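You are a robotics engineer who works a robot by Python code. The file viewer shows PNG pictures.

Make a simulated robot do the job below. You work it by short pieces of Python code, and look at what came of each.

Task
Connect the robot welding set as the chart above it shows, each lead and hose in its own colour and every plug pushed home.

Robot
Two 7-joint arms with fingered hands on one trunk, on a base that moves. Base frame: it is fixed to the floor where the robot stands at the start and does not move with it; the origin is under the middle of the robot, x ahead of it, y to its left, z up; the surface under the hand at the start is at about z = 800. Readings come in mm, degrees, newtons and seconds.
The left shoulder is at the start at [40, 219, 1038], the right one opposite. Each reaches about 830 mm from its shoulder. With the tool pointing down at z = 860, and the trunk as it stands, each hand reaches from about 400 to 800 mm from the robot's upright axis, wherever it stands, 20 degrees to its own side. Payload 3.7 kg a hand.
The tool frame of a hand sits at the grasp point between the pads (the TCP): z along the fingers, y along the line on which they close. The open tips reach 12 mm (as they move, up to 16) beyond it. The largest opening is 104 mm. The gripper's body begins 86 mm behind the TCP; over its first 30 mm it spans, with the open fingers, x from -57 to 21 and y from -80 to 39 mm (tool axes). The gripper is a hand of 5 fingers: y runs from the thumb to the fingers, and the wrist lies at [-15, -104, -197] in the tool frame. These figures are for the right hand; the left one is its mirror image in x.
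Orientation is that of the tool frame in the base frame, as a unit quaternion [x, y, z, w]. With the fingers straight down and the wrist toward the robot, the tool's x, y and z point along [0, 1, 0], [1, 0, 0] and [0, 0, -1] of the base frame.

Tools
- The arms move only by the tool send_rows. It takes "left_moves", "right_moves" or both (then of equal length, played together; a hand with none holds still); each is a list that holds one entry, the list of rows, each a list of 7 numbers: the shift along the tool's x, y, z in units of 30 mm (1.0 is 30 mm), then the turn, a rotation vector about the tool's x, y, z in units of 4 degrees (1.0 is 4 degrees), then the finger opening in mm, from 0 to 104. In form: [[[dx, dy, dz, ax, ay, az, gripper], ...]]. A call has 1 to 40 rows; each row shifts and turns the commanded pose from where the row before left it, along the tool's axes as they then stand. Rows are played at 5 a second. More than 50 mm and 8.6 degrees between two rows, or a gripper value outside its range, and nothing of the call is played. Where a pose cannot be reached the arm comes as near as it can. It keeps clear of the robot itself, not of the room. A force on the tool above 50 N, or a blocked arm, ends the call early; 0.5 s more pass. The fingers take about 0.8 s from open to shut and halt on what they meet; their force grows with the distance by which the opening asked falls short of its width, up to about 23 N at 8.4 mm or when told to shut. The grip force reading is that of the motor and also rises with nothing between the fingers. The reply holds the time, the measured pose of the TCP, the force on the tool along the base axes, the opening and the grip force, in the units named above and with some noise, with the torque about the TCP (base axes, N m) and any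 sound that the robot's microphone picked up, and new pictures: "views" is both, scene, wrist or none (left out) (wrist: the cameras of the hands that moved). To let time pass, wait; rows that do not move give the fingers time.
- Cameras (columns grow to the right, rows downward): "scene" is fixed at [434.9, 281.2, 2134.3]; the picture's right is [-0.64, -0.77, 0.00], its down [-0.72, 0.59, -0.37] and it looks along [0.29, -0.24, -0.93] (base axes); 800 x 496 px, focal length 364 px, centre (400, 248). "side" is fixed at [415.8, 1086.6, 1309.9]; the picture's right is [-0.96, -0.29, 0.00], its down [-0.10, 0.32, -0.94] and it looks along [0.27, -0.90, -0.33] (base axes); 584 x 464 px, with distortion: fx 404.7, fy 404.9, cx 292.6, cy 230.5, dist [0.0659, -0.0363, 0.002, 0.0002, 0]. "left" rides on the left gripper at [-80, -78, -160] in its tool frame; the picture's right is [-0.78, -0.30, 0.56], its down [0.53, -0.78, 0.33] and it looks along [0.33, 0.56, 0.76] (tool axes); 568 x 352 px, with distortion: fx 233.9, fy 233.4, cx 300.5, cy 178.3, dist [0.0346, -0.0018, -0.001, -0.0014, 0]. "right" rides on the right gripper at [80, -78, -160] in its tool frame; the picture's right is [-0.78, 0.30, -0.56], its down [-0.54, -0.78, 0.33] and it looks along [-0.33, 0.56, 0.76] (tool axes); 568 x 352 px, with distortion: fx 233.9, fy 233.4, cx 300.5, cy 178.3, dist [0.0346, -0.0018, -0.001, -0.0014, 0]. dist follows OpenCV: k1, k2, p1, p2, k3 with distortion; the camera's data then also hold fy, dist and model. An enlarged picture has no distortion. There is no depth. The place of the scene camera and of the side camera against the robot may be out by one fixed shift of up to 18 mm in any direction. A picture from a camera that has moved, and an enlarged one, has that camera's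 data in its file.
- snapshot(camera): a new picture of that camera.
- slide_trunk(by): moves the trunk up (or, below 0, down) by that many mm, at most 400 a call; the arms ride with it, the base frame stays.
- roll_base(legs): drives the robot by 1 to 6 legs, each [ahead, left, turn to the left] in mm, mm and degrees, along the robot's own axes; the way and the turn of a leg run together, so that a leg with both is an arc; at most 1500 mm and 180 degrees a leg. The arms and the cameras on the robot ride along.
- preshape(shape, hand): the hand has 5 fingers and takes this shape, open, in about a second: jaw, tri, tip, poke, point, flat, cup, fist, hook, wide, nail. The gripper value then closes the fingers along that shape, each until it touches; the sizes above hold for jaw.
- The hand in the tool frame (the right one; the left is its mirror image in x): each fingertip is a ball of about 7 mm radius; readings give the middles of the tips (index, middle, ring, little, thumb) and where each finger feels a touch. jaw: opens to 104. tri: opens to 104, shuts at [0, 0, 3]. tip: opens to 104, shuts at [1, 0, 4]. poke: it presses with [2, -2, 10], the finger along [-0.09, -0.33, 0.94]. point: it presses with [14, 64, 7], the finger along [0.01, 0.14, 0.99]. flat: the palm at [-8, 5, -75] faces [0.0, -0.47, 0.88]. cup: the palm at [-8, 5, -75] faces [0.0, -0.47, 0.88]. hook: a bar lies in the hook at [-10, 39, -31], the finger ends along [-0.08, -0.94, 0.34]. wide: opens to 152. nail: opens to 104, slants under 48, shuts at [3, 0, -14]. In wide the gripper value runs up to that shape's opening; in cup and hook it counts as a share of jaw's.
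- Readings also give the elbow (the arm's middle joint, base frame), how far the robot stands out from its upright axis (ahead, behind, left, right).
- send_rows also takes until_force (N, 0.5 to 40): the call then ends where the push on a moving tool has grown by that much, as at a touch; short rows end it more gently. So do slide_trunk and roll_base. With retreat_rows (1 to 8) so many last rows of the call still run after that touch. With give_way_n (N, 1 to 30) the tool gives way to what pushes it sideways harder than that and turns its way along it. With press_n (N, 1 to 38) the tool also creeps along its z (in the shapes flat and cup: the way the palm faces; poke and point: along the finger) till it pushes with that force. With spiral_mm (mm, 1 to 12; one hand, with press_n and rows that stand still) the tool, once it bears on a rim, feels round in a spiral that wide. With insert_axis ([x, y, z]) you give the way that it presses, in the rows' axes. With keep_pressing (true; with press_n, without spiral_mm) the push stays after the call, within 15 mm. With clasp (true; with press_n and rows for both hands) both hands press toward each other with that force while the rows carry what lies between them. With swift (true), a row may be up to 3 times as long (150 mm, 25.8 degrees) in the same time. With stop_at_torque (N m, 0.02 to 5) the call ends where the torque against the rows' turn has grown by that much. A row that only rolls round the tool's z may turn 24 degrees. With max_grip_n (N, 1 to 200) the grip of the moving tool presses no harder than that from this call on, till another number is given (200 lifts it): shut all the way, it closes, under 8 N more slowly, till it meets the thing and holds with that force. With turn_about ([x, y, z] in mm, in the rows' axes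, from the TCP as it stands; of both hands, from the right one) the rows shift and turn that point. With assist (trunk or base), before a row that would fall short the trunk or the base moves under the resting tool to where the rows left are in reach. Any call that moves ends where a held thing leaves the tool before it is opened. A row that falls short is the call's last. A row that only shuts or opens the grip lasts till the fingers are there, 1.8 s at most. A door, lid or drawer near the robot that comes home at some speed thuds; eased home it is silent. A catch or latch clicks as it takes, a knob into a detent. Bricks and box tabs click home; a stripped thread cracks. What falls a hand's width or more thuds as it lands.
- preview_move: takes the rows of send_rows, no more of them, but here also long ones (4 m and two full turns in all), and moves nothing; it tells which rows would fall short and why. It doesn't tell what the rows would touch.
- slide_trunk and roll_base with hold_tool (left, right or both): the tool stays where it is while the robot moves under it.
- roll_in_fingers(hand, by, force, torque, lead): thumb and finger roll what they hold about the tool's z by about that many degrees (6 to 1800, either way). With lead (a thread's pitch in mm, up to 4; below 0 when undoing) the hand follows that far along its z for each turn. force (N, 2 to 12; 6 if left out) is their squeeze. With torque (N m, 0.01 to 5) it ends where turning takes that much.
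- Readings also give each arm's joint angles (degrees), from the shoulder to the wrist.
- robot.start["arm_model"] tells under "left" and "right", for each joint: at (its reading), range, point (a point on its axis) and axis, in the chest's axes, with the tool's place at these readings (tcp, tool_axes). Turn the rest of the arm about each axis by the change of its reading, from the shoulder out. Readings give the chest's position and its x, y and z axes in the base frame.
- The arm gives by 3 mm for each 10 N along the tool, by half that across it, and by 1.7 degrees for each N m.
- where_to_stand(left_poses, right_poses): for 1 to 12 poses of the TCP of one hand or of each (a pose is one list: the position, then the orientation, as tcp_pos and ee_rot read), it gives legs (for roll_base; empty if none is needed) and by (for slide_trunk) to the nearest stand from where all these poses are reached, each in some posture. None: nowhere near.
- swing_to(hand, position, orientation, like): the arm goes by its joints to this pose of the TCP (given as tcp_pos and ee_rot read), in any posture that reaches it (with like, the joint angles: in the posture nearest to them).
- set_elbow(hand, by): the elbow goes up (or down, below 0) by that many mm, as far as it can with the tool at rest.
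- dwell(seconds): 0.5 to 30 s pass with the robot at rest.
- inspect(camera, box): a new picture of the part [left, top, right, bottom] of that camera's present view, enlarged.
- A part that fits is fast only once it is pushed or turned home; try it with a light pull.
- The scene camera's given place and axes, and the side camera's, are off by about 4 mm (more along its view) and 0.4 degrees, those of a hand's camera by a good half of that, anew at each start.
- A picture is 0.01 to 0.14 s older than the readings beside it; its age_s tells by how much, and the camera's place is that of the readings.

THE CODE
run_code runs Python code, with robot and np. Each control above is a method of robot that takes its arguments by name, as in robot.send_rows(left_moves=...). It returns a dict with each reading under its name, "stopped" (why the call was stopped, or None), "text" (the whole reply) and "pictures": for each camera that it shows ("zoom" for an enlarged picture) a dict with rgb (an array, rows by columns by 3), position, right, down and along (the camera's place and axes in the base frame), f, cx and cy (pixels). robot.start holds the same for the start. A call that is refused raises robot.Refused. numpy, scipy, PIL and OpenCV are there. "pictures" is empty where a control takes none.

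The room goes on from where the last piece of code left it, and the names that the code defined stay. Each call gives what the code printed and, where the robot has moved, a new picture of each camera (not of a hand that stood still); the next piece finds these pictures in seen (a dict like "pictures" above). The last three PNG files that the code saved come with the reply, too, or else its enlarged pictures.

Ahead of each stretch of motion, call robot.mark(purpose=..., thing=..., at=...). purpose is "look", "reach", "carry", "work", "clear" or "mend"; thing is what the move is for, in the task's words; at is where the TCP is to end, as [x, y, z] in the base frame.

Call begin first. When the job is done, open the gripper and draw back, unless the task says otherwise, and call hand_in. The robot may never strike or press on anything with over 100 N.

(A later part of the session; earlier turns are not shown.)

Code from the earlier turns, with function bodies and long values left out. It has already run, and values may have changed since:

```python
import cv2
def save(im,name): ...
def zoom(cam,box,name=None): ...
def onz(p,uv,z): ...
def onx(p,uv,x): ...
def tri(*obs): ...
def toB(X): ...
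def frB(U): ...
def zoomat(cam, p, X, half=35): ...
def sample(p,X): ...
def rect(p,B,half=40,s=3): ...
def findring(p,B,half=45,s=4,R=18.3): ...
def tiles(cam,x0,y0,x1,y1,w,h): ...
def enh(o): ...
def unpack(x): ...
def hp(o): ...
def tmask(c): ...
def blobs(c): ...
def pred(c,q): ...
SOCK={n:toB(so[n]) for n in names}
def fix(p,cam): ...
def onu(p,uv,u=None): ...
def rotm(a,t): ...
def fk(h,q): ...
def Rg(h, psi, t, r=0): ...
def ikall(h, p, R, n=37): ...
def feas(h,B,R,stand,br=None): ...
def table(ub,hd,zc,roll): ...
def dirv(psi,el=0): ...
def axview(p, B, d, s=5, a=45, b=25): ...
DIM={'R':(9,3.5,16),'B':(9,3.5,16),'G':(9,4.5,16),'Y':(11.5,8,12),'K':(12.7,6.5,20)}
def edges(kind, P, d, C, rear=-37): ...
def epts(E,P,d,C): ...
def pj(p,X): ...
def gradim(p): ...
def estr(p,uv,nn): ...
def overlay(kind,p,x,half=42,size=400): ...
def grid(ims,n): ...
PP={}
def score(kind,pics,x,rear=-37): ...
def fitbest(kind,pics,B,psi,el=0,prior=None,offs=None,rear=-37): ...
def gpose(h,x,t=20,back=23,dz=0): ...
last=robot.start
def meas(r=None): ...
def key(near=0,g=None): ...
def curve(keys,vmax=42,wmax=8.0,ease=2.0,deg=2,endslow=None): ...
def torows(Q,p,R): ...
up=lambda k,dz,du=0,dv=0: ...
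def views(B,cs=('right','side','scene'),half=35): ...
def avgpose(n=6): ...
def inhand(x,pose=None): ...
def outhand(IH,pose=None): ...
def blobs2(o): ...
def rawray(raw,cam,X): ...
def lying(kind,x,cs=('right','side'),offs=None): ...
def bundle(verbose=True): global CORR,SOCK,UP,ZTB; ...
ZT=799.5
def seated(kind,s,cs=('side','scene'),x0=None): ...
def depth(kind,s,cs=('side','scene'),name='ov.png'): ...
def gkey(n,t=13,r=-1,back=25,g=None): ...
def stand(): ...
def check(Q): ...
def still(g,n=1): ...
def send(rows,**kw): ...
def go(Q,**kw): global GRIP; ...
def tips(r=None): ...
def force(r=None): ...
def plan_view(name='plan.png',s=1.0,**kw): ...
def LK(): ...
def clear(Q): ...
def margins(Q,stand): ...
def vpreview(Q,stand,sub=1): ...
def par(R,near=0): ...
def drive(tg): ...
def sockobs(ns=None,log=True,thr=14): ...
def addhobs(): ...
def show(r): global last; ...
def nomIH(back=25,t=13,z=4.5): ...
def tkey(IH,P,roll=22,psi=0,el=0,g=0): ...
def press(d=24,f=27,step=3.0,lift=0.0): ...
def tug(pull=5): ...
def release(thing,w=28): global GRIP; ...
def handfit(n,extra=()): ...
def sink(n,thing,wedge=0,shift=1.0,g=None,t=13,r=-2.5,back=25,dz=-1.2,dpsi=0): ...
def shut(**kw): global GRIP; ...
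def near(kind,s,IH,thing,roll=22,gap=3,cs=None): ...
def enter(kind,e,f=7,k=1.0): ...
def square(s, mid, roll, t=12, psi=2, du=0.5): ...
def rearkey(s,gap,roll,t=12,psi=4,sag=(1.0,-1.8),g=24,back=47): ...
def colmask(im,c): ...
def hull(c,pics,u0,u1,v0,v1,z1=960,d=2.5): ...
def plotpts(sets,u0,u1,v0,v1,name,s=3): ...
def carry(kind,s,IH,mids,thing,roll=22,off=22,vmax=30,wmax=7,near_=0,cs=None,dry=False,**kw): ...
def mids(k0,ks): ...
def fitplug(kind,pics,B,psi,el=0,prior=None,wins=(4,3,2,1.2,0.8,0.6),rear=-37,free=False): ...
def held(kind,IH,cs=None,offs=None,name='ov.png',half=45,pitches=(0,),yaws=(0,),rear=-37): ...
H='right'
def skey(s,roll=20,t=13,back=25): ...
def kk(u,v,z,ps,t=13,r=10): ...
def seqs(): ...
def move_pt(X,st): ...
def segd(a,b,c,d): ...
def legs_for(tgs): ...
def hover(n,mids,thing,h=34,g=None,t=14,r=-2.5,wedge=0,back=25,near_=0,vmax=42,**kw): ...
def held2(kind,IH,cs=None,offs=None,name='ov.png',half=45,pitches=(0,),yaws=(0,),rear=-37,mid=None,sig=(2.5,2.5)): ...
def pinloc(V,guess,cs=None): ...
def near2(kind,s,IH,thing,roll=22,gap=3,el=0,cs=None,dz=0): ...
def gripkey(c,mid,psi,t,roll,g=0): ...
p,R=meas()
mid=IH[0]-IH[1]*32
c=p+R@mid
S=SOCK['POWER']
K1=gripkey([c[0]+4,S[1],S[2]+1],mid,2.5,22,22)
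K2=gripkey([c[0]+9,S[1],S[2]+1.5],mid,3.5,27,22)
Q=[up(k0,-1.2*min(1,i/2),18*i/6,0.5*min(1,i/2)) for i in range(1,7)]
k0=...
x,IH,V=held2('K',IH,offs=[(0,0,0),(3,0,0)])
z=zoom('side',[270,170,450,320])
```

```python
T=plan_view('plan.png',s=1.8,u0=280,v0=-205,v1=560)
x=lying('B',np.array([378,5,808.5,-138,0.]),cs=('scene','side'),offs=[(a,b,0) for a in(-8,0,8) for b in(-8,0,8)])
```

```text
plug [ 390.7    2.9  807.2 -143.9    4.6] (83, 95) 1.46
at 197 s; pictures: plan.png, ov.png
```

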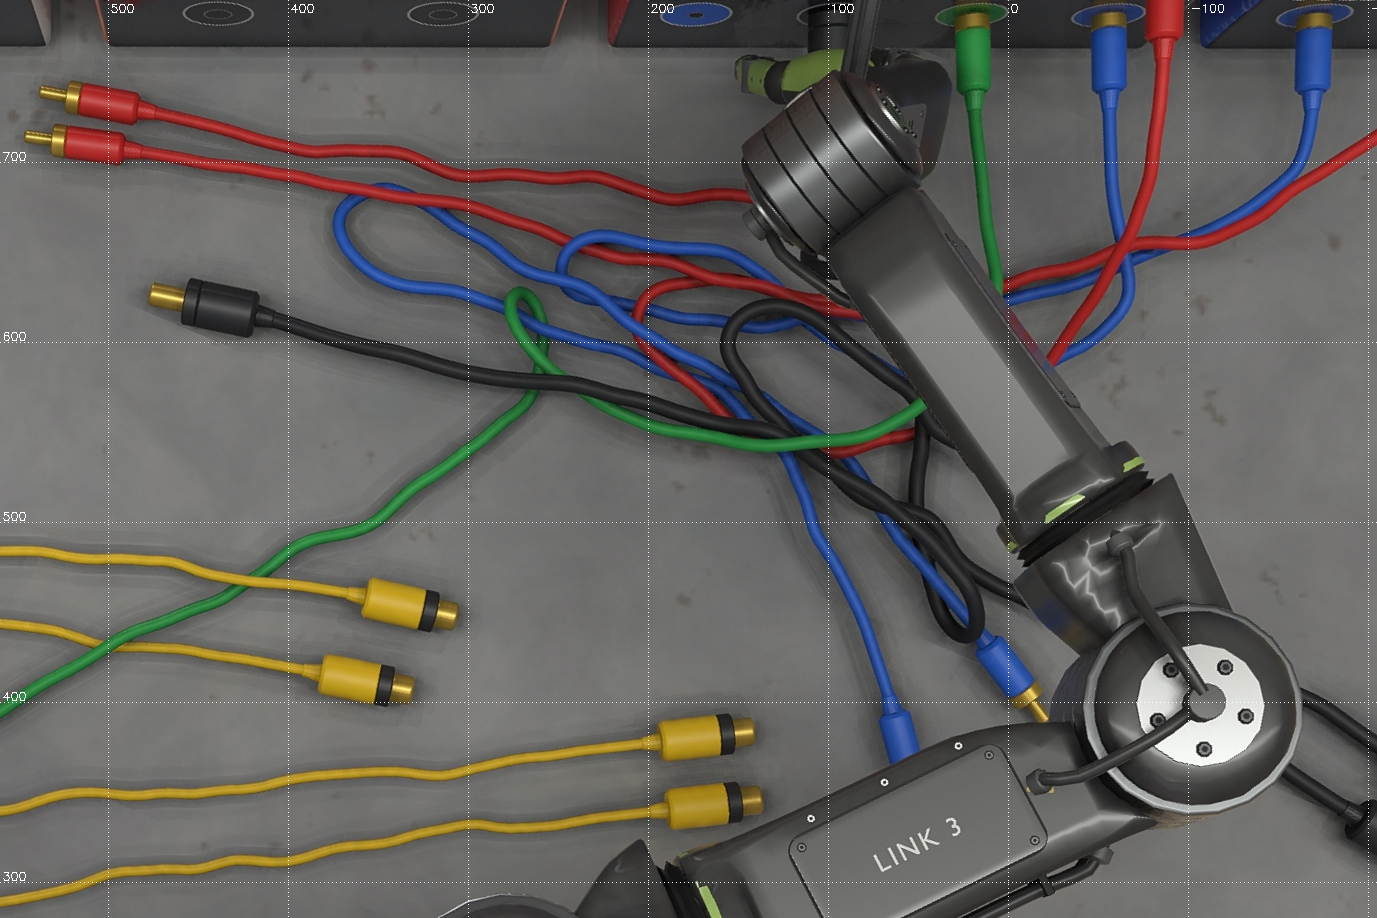

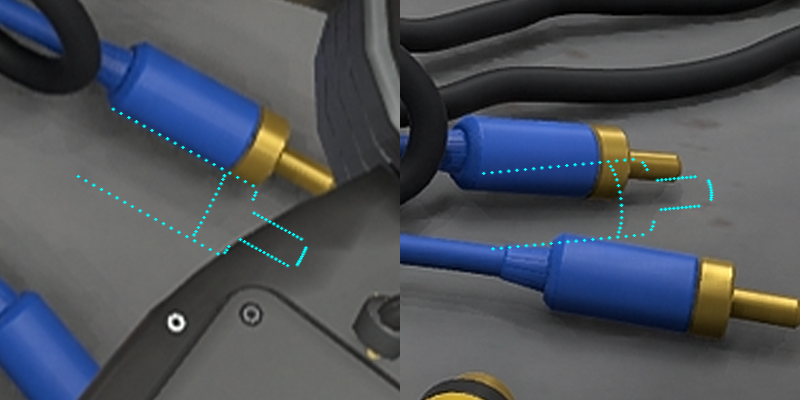

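```python
PP['BA1']=lying('B',np.array([402,-12,808.5,-144,0.]),cs=('scene','side'))
p,R=meas(); lift=lambda a,d:np.r_[a[:3]-Rg(H,*a[3:6])[:,2]*d,a[3:]]
x=hover('BA1',lambda a,b:[lift(a,70),kk(600,150,935,-50,14,12),kk(470,60,905,-130,13,0),up(b,25,5,4)],'blue hose plug',h=36,g=27,t=13)
```

```text
plug [ 402.   -11.2  808.1 -141.    -7.1] (170, 173) 2.96
23 rows; clear (24.8, 0, 0) margin 19 [41, 34, 28, 24, 19, 22, 25, 31, 36, 32, 32, 35] | every row is in reach
path clearance (24.8, 0, 0)
t 202.6 stopped: None | tcp [419.8   1.9 837.3] [-140.8   12.1   -2. ] | F [-0.8  0.5  0.4] | w 28.3 g 0.1 | q [ 27. 124. -80.  92. -38.  87.  35.]
BA1 was [ 402.   -11.2  808.1 -141.    -7.1] now [ 400.7   -6.5  808.5 -129.9    0.8] (34, 38) 1.17
at 203 s; pictures: scene, right, side, ov.png
```

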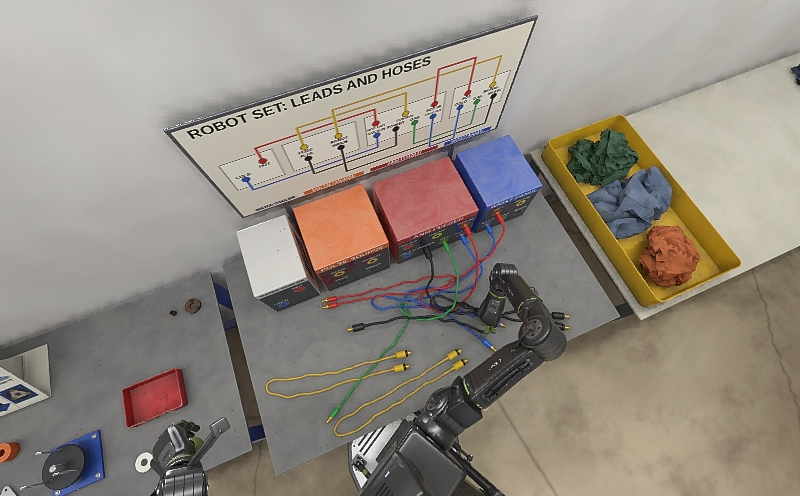

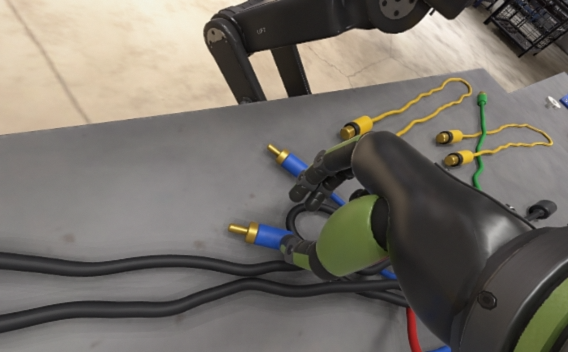

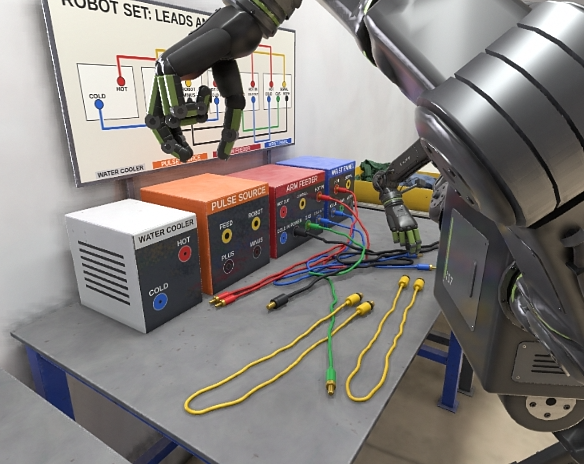

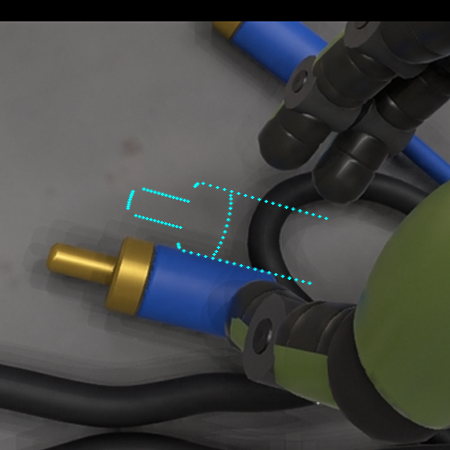

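```python
def seek(n,guess=None,cs=None,rad=70,psi=None):
    # find a lying plug from its brass nose, then fit it
    x=PP[n].copy(); cs=cs or (H,); k=n[0]; r_=DIM[k][0]
    if guess is not None: x[:2]=guess
    if psi is not None: x[3]=psi
    V=views(x[:3],cs=cs,half=rad); p=V[cs[0]]
    hsv=cv2.cvtColor(p['rgb'],cv2.COLOR_RGB2HSV); m=((hsv[...,0]>=17)&(hsv[...,0]<=29)&(hsv[...,1]>90)&(hsv[...,2]>70)).astype(np.uint8)
    m=cv2.morphologyEx(m,cv2.MORPH_CLOSE,np.ones((5,5),np.uint8)); N,lab,stt,cen=cv2.connectedComponentsWithStats(m); sc_=p['f']/np.linalg.norm(frB(x[:3])-p['position'])
    c_=[toB(onz(p,cen[i],ZT+r_+2)) for i in range(1,N) if stt[i,4]>40*sc_**2]; c=min(c_,key=lambda c:np.linalg.norm(c[:2]-x[:2])); x[:2]=c[:2]-(0 if k in 'RBG' else 8)*dirv(x[3])[:2]
    V=views(x[:3]-10*dirv(x[3]),cs=cs,half=45); best=None
    for dp in (0,-12,12):
        b=fitbest(k,list(V.values()),x[:3],x[3]+dp,0,prior=lambda y:[(y[2]-ZT-r_)/(0.2 if len(V)==1 else 1),y[4]/(1.5 if len(V)==1 else 3)])
        if best is None or b[2]>best[2]: best=b
    print(n,best); save(grid([overlay(k,V[c],best[0],half=70,size=500) for c in V],len(V)),'ov.png'); PP[n]=best[0]; return best[0]
x=seek('BA1',psi=-135)
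T=plan_view('plan.png',s=1.8,u0=280,v0=-205,v1=560)
z=zoom('side',[270,190,450,320]); save(cv2.resize(z['rgb'],None,fx=2,fy=2),'s.png')
```

```text
BA1 (array([ 404.9,  -30.7,  807.8, -131.6,   -3.5]), (87, 92), 2.87)
at 203 s; pictures: ov.png, plan.png, s.png
```

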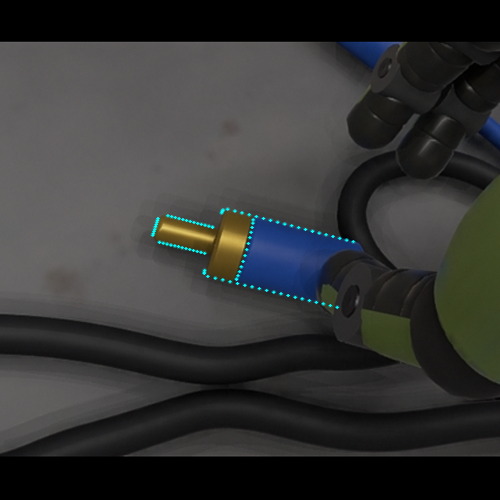

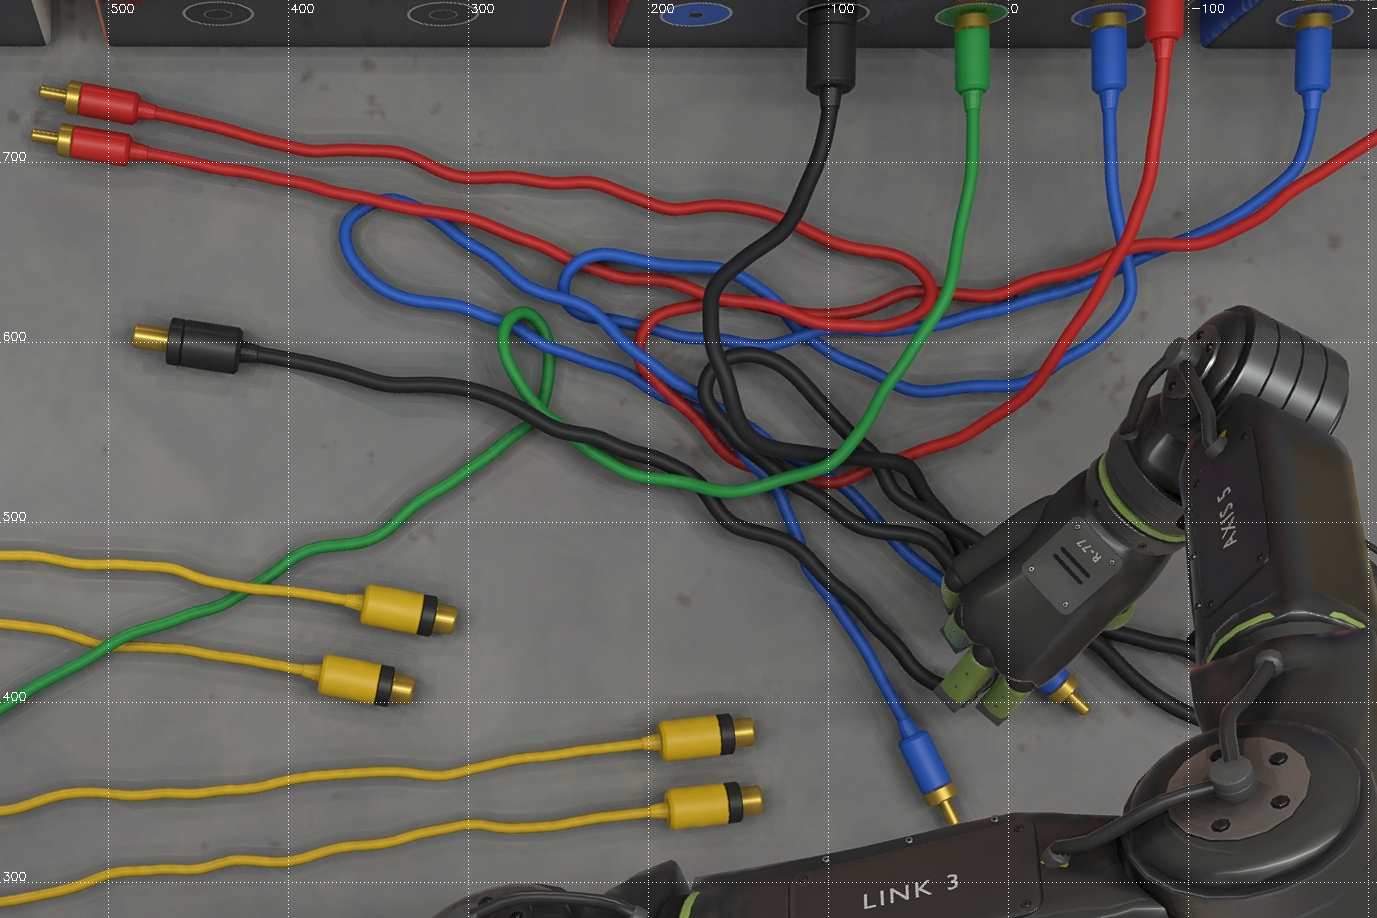

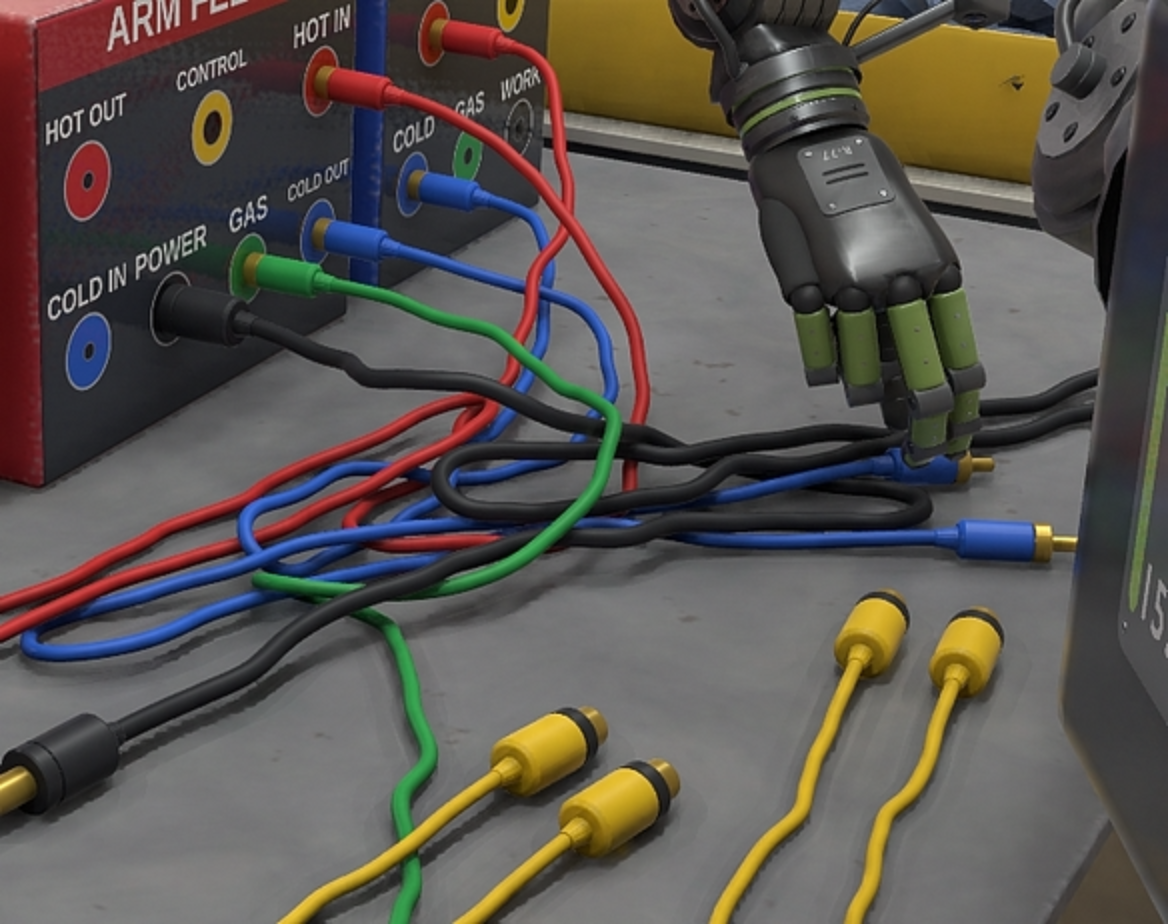

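```python
def footprint(n,keys,cs=None,z=5,half=70,s=4.5,name='fp.png'):
    x=PP[n]; V=views(x[:3]-20*dirv(x[3]),cs=cs or (H,'scene'),half=half+25); ims=[]; c=x[:3]-20*dirv(x[3]); d=dirv(x[3]); l=dirv(x[3]+90); a=np.arange(-half,half,1/s)
    for cn,p in V.items():
        X=c[None,None]+(-a)[:,None,None]*d+(-a)[None,:,None]*l; X[...,2]=ZT+z; uv=pj(p,frB(X.reshape(-1,3))).reshape(len(a),len(a),2).astype(np.float32)
        im=cv2.remap(p['rgb'],uv[...,0],uv[...,1],cv2.INTER_LINEAR); im=np.clip(im*1.4,0,255).astype(np.uint8)
        for k,col in zip(keys,[(0,255,255),(255,0,255),(255,255,0)]):
            R=Rg(H,*k[3:6]); w=k[6]/2+7
            for t in ([8,w,4],[-9,w,4],[0,-w,2.5]):
                q=k[:3]+R@(np.array(t)*[1 if H=='right' else -1,1,1])-c; cv2.circle(im,(int((half-q@l)*s),int((half-q@d)*s)),int(7*s),col,1)
        ims.append(im)
    save(np.hstack(ims),name)
footprint('BA1',[gkey('BA1',g=22),gkey('BA1',g=22,back=12)])
```

```text
at 203 s; pictures: fp.png
```

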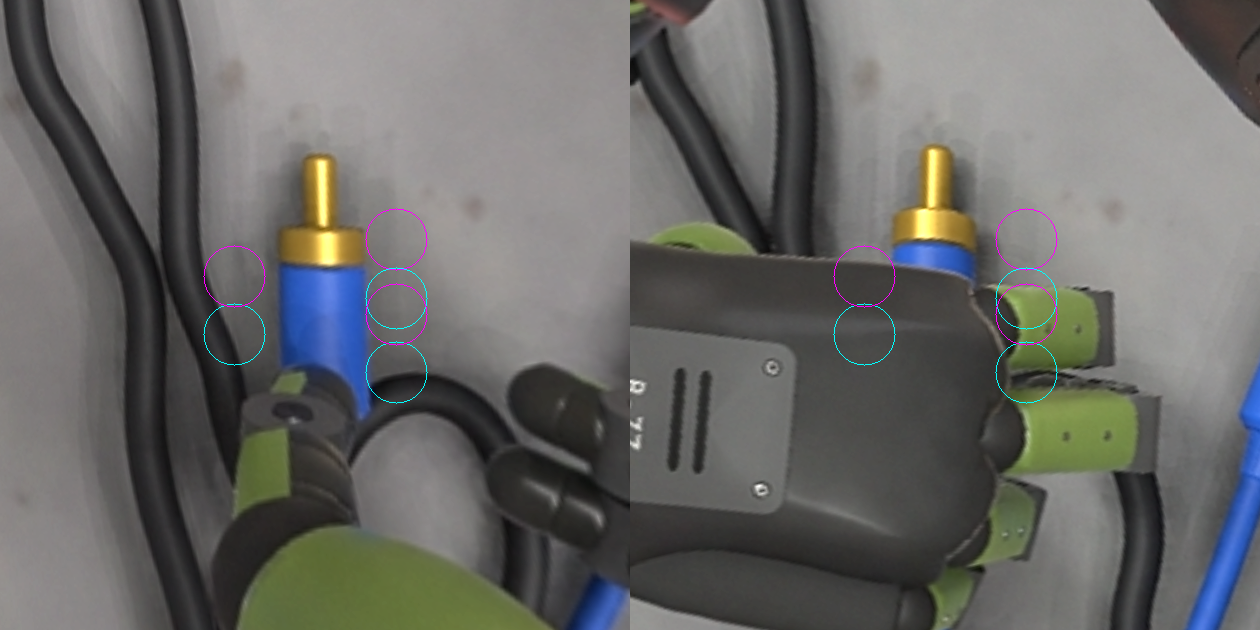

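```python
n='BA1'; kf=gkey(n,g=23,t=13,r=-2.5,back=25.5); k1=gkey(n,g=23,t=13,r=-2.5,back=11)
robot.mark(purpose='reach',thing='blue hose plug',at=frB(kf[:3]).tolist())
Q=curve([key(-135,g=23),up(k1,24),up(k1,1.5),up(kf,1.0),up(kf,-1.0)],vmax=11,ease=1.5); r=go(Q); tips()
x=handfit(n); print(inhand(x))
```

```text
t 204.5 stopped: None | tcp [417.6 -16.6 812.6] [-131.9   13.3   -2. ] | F [-4.4 -5.2 11.4] | w 23.3 g 0.0 | q [ 26. 120. -80.  91. -44.  86.  30.]
   > right_touch: [-, [-11.7, 16.5, 12.2], -, -, -]
tips z [811.3 807.  809.7] tool [[9.1, 19.1, 4.2], [-7.8, 19.1, 4.6], [3.3, -20.4, 3.0]]
BA1 was [ 404.9  -30.7  807.8 -131.6   -3.5] now [ 401.8  -29.8  808.1 -131.1   -3.2] (87, 93) 2.96
(array([18.8,  2.8,  9.2]), array([ 1. , -0. ,  0.3]))
at 204 s; pictures: scene, right, side, ov.png
```

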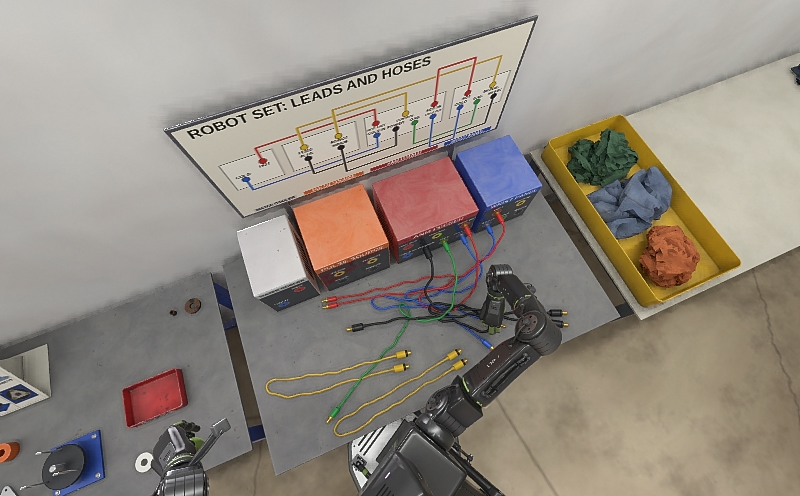

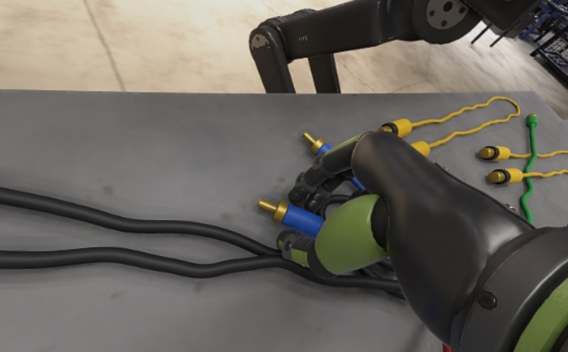

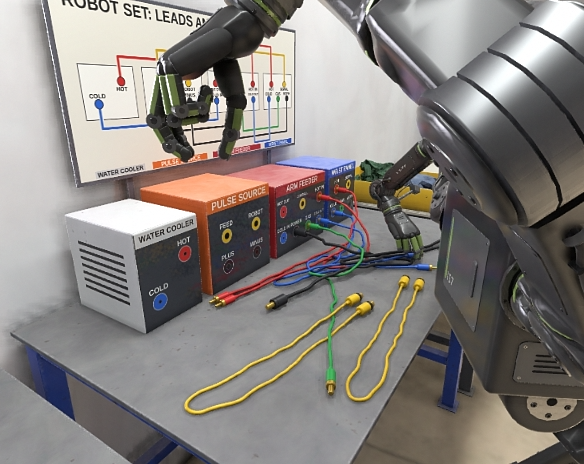

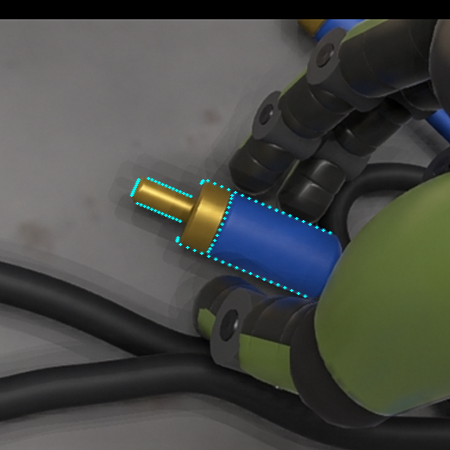

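```python
k0=key(-135,g=23); d=dirv(k0[3]); yv=Rg(H,k0[3],0)[:,1]; sh=np.r_[-d*1.5+yv*1.5,0,0,0,0]
r=go([up(k0,3)+sh*0.5,up(k0,3.2)+sh,up(k0,1.3)+sh]); tips()
x=handfit(n); print(inhand(x))
if 22<inhand(x)[0][0]<27:
    r=shut(); x,IH,V=held('B',inhand(x),cs=('right',),offs=[(0,0,0),(0,2,0),(0,-2,0)])
```

```text
t 205.6 stopped: None | tcp [420.4 -13.4 813.8] [-131.9   13.2   -1.9] | F [-3.6 -4.3 10.3] | w 22.6 g 0.1 | q [ 26. 120. -80.  91. -44.  86.  30.]
   > right_touch: [-, [-13.3, 16.1, 12.3], -, -, -]
tips z [812.4 809.3 809.4] tool [[9.1, 19.1, 4.2], [-9.0, 18.6, 3.1], [-1.1, -19.4, 3.6]]
BA1 was [ 401.8  -29.8  808.1 -131.1   -3.2] now [ 400.7  -27.   808.3 -130.7   -2.4] (88, 93) 2.94
(array([21.3,  5.5, 10.9]), array([ 1. , -0. ,  0.3]))
at 206 s; pictures: scene, side, ov.png
```

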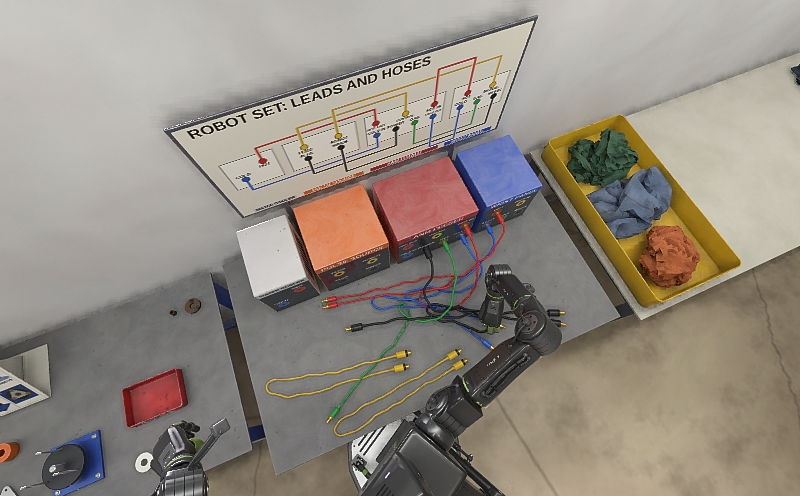

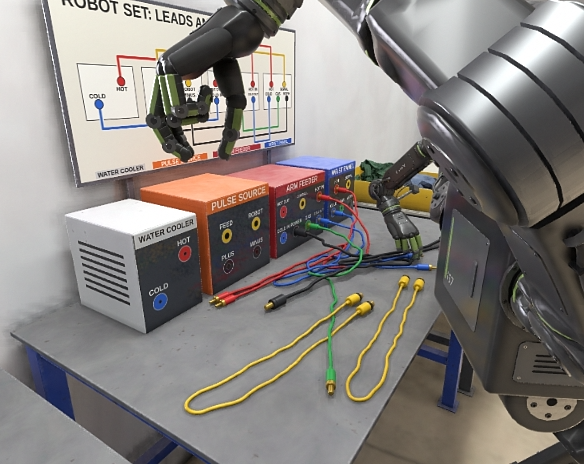

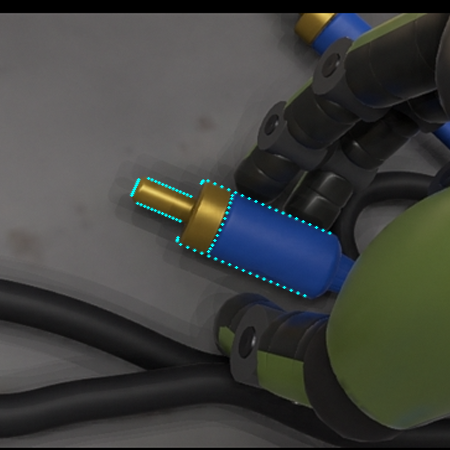

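```python
r=shut(); I0=inhand(PP['BA1']); x,IH,V=held('B',(I0[0]*[1,0.3,1],I0[1]),cs=('right',),offs=[(0,0,0),(0,2,0),(0,-2,0)],yaws=(0,-6,6))
```

```text
t 207.1 stopped: None | tcp [421.3 -10.8 813.3] [-131.7   13.    -2.8] | F [-2.   0.3  8. ] | w 13.0 g 23.7 | q [ 26. 119. -79.  91. -44.  86.  30.]
   > right_mean force: [-4.46, -0.25, 9.48]
   > right_touch: [[9.0, 9.2, 3.3], [-8.0, 8.9, 4.1], -, -, [0.3, -8.6, 2.4]]
tips z [812.4 809.1 809.8] tool [[8.9, 13.3, 3.6], [-7.2, 13.5, 3.3], [0.0, -13.6, 2.9]]
held [ 404.2  -27.9  808.4 -130.9   -4.2] (87, 89) 2.52 hand off [ 0.5 -0.5 -0.2] in hand [22.4  1.2 10.3] pitch 17.1 yaw -1.0 mid [0.  1.6 3.4]
at 207 s; pictures: scene, right, side, ov.png
```

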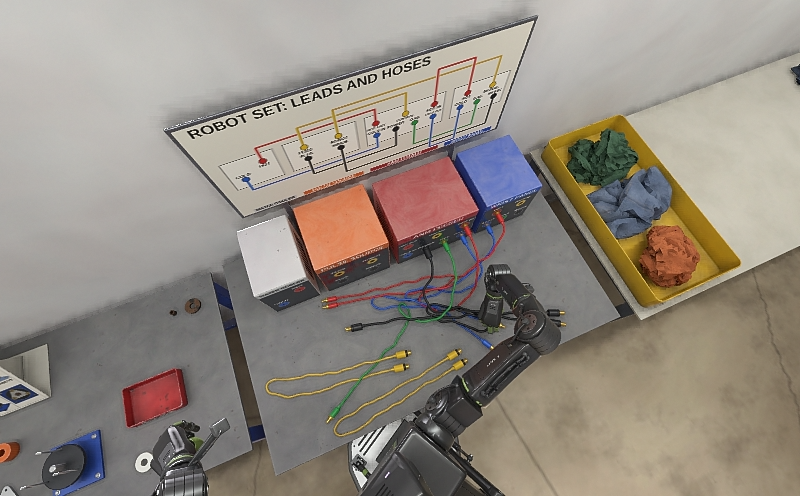

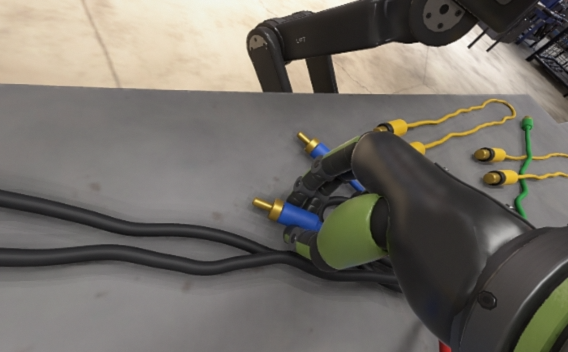

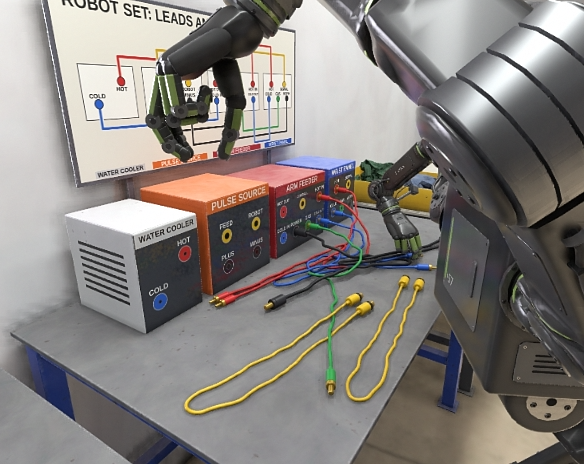

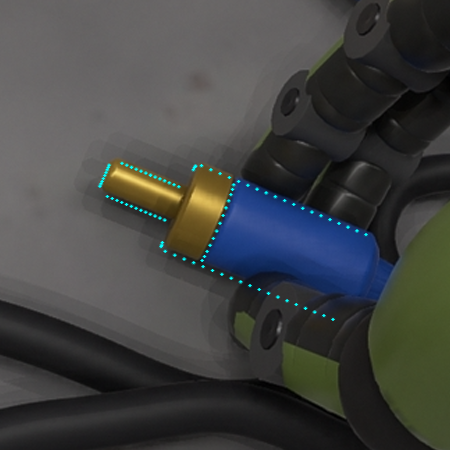

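```python
def k7(u,v,z,ps,t=13,r=10): return np.array([u,v,z,ps,t,r,0.])
IHg=(IH[0]*[1,0,1]+[0,0,-0.7],np.array([np.cos(np.radians(14)),0,np.sin(np.radians(14))]))
x,IH,V=carry('B','COLDIN',IHg,lambda a,b:[up(a,70,5,5),k7(520,50,945,-70,10,5),k7(650,170,945,-5,10,12),up(b,20,0,5)],'blue hose plug to COLD IN',roll=16,off=20,near_=-131,vmax=26)
```

```text
27 rows; clear (-6.3, 26, 7) margin 22 [35, 38, 39, 41, 37, 32, 28, 25, 23, 22, 26, 28, 35, 31] | every row is in reach
path clearance (19.7, 25, 0) home clearance (3.7, 0, 7)
t 212.8 stopped: None | tcp [704.8 182.9 865.8] [ 0.1 14.1 15.9] | F [-4.1 -1.9  0.3] | w 7.7 g 23.3 | q [-12. 109.  -3. 106. -99.  79. -34.]
   > right_touch: [[8.5, 7.3, 4.0], [-7.0, 9.2, 2.9], -, -, [1.5, -9.2, 3.0]]
tips z [861.9 858.3 866.2] tool [[9.8, 10.8, 3.5], [-7.0, 11.9, 2.8], [1.0, -12.8, 3.6]]
aim [704.7 181.2 863.2   0.   14.   16.    0. ]
held [728.1 182.6 865.2  -1.3   9.8] (180, 217) 2.07 hand off [ 0.4 -1.2  1.2] in hand [22.5  0.5  6.1] pitch 4.4 yaw -1.4 mid [0.  1.  4.4]
at 213 s; pictures: scene, right, side, ov.png
```

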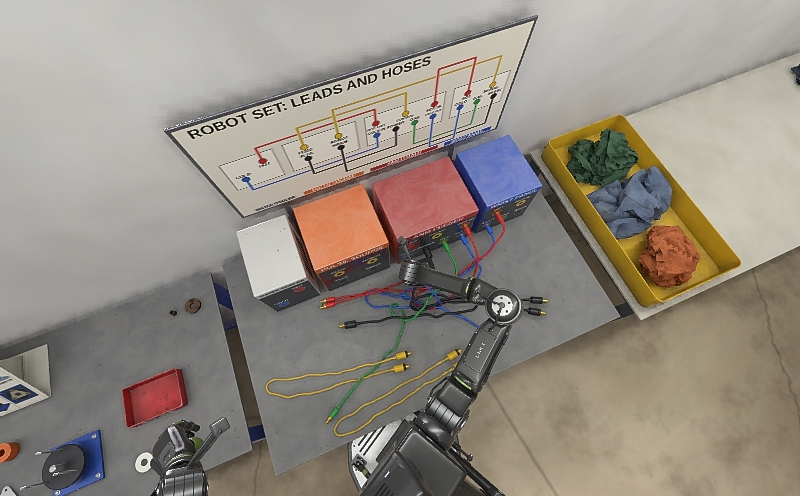

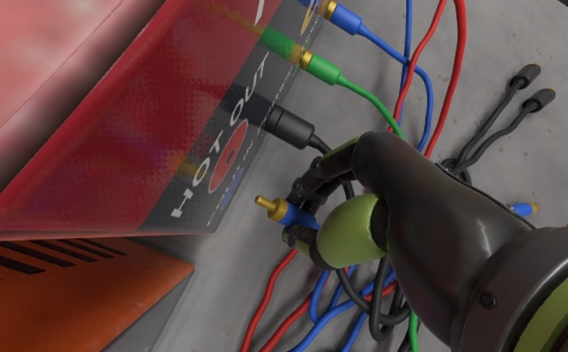

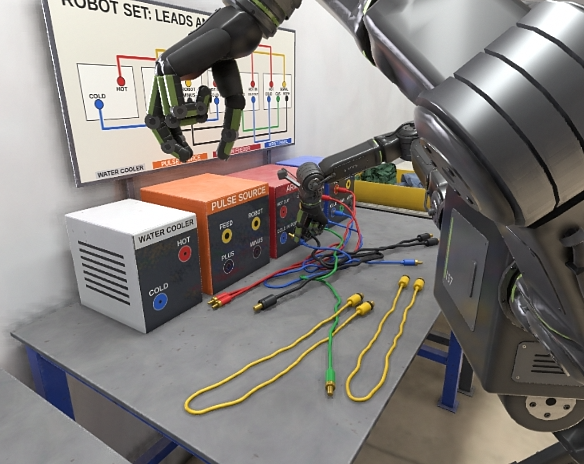

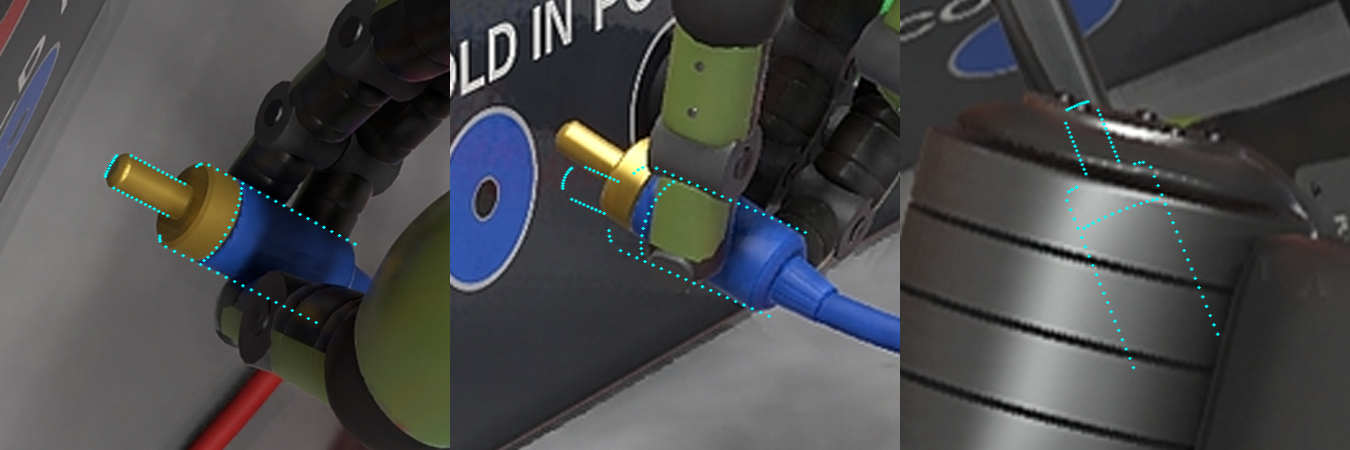

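```python
x,IH,V=held('B',IH,cs=('right','side'),pitches=(6,12,18),yaws=(0,6),offs=[(0,0,0)])
T=plan_view('plan.png',s=1.8,u0=280,v0=-205,v1=560)
z=zoom('side',[250,190,430,325]); save(cv2.resize(z['rgb'],None,fx=2,fy=2),'s.png'); print(last['right_elbow'],toB(last['right_elbow']))
```

```text
held [730.1 182.4 871.9   0.7  21.5] (153, 166) 2.63 hand off [-0.9 -0.3 -0.5] in hand [26.  -1.2  0.3] pitch -6.5 yaw -6.3 mid [0.  1.7 3.3]
[425.2, -68.4, 1167.8] [ 427.3   53.9 1167.8]
at 213 s; pictures: ov.png, plan.png, s.png
```

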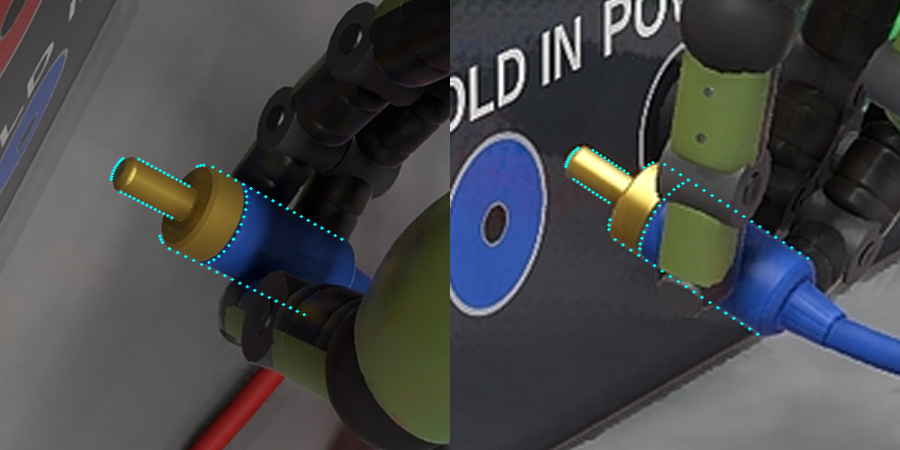

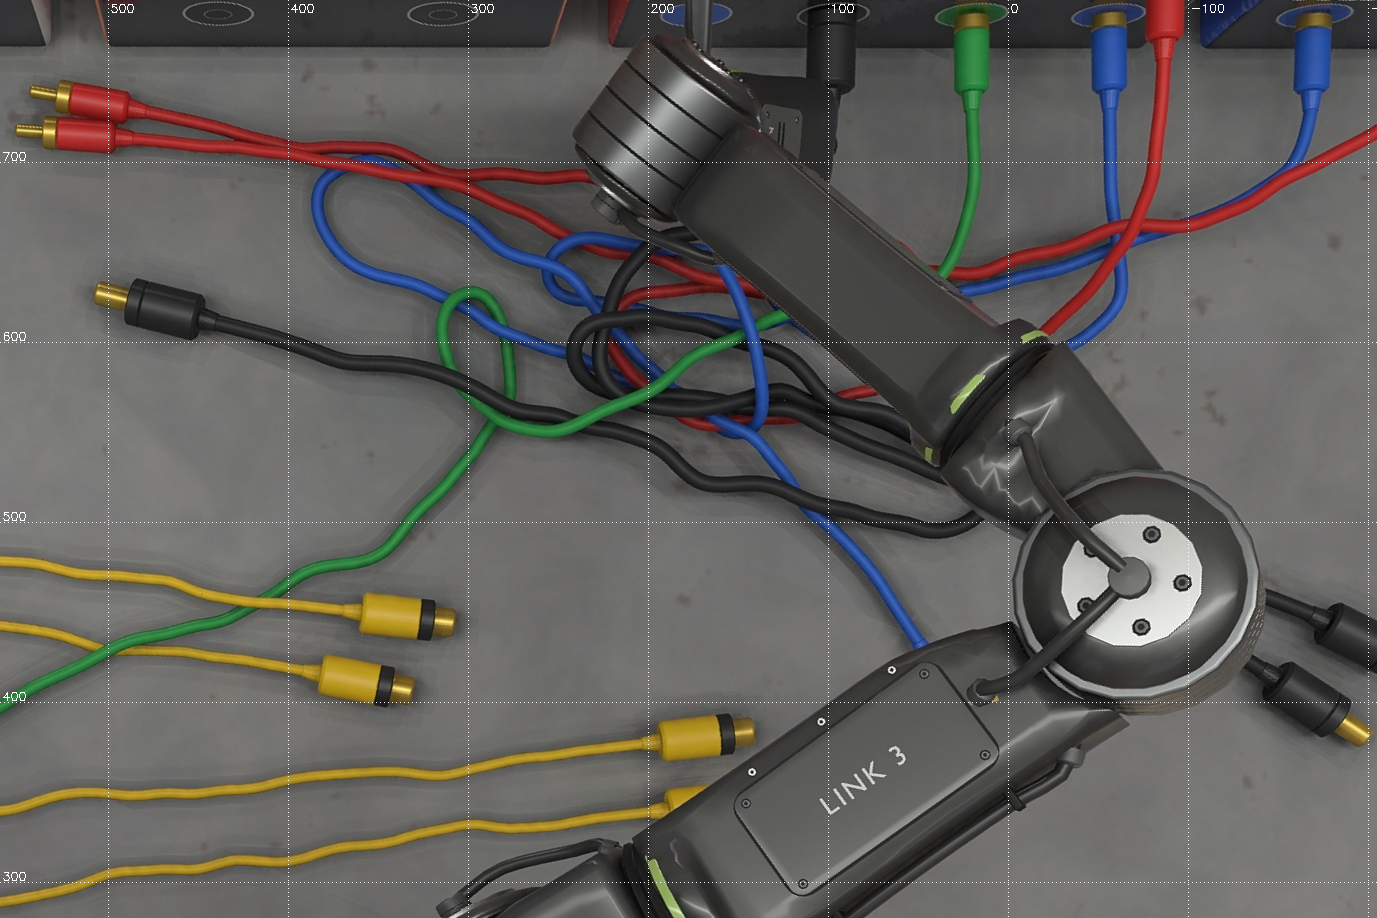

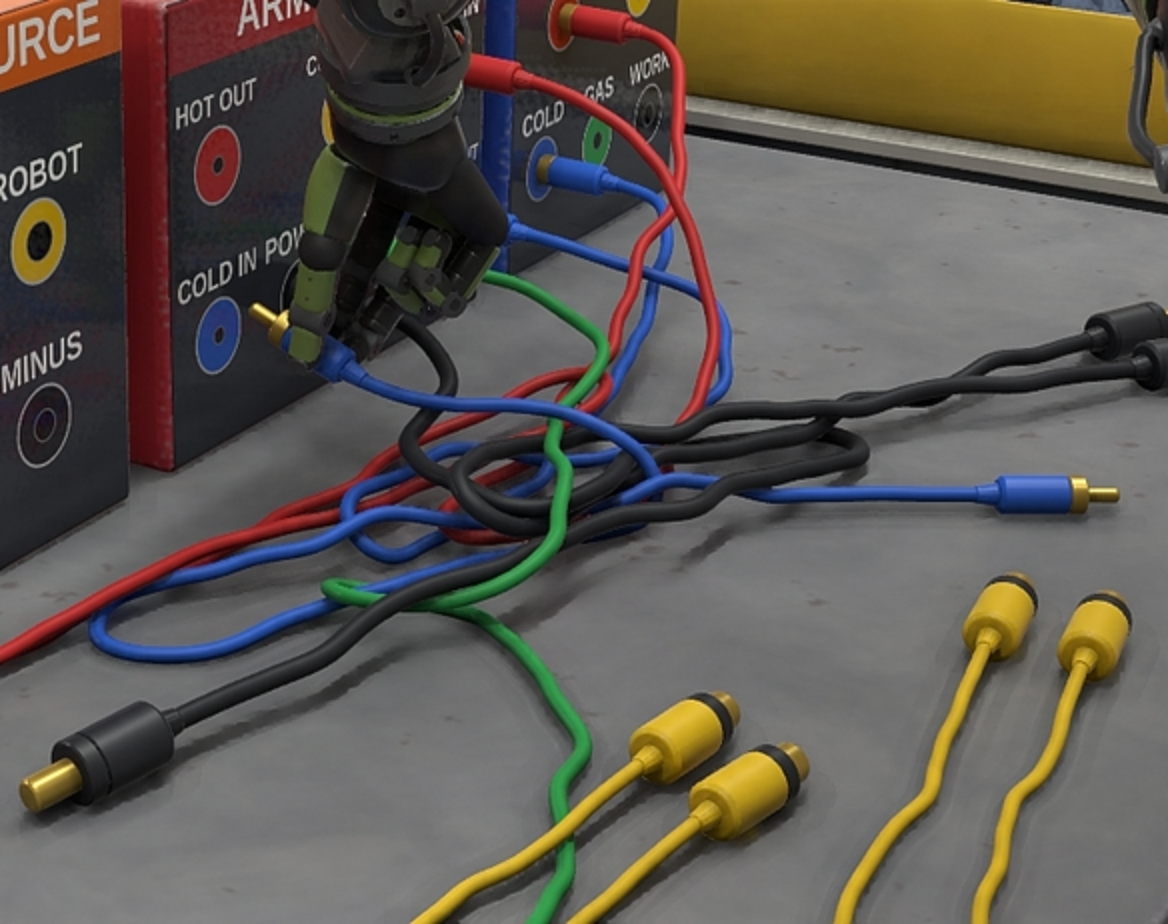

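```python
for roll in (16,22):
  for el in (0,4,8,12):
    ks=tkey(IH,SOCK['COLDIN']-16*dirv(0,el),roll=roll,el=el); print(roll,el,ks,[clear([up(ks,0,d)]) for d in (0,6,12)],margins([ks],stand()))
print(force(), show(robot.dwell(seconds=0.5)) is None)
```

```text
16 0 [723.  183.  863.1  -6.6  -8.3  16.    0. ] [(-15.4, 0, 2), (-17.8, 0, 2), (-20.7, 0, 3)] [26]
16 4 [722.9 183.  860.2  -5.5  -4.1  16.    0. ] [(-9.0, 0, 0), (-12.7, 0, 2), (-16.2, 0, 2)] [26]
16 8 [722.9 183.  857.3  -4.3   0.1  16.    0. ] [(-5.6, 0, 0), (-5.6, 0, 0), (-9.0, 0, 2)] [27]
16 12 [723.2 183.1 854.3  -3.2   4.2  16.    0. ] [(-3.0, 0, 0), (-3.0, 0, 0), (-3.0, 0, 0)] [31]
22 0 [723.  182.6 863.2  -6.8  -9.   22.    0. ] [(-11.4, 0, 0), (-14.6, 0, 3), (-20.6, 0, 3)] [29]
22 4 [722.9 182.6 860.2  -5.2  -4.7  22.    0. ] [(-7.0, 0, 0), (-7.0, 0, 0), (-8.7, 0, 3)] [28]
22 8 [722.9 182.7 857.3  -3.6  -0.4  22.    0. ] [(-3.4, 0, 0), (-3.4, 0, 0), (-3.4, 0, 0)] [33]
22 12 [723.2 182.7 854.4  -2.1   3.9  22.    0. ] [(-0.8, 0, 0), (-0.8, 0, 0), (-0.8, 0, 0)] [35]
t 213.3 stopped: None | tcp [704.8 182.8 865.7] [ 0.  14.1 15.8] | F [-4.3 -2.9  1.3] | w 7.9 g 22.8 | q [-12. 109.  -3. 106. -99.  79. -34.]
   > right_mean force: [-4.22, -1.0, 0.62]
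   > right_touch: [[9.2, 6.9, 3.2], [-6.9, 8.6, 3.9], -, -, [2.2, -8.8, 2.7]]
[-4.1 -1.9  0.3] False
at 213 s; pictures: scene, side
```

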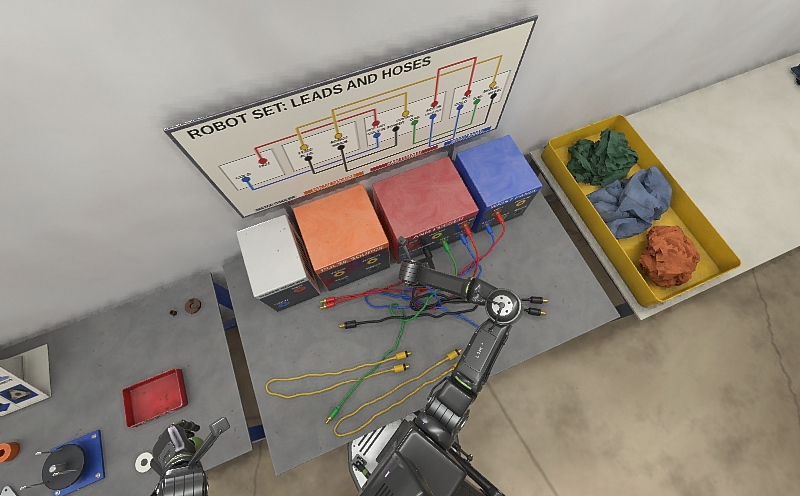

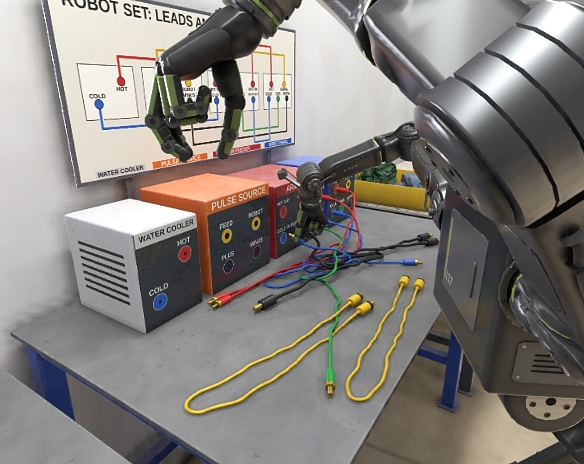

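```python
k0=key(0,g=0); kd=k7(711,198,814.5,0,19,0)
Q=curve([k0,up(kd,22,-2,0),kd],vmax=13,wmax=5,ease=1.5); print(clear(Q)); robot.mark(purpose='mend',thing='blue hose plug',at=frB(kd[:3]).tolist())
r=go(Q,until_force=14); tips()
x,IH,V=held('B',(np.array([24.5,0,10.]),np.array([np.cos(0.26),0,np.sin(0.26)])),cs=('right','side'),pitches=(0,8),yaws=(0,6),offs=[(0,0,0)])
```

```text
(4.7, 2, 0)
t 216.1 stopped: None | tcp [711.8 197.2 815.3] [-0.1 18.8  0. ] | F [-3.4 -3.   3.4] | w 1.7 g 23.1 | q [ -42.  123.    9.  108. -108.   77.  -12.]
   > right_touch: [[9.9, 15.4, -21.3], [-7.8, 13.9, -16.0], -, -, [3.2, -1.3, -20.1]]
tips z [814.1 812.6 817.8] tool [[7.5, 9.3, 3.8], [-10.6, -3.1, -0.8], [0.2, 3.9, -2.6]]
held [735.2 199.7 814.5  11.8  11.2] (54, 73) 1.15 hand off [-0.5 -0.4  0.2] in hand [21.9 -2.6  8.3] pitch 7.4 yaw -11.7 mid [0.  2.  5.5]
at 216 s; pictures: scene, right, side, ov.png
```

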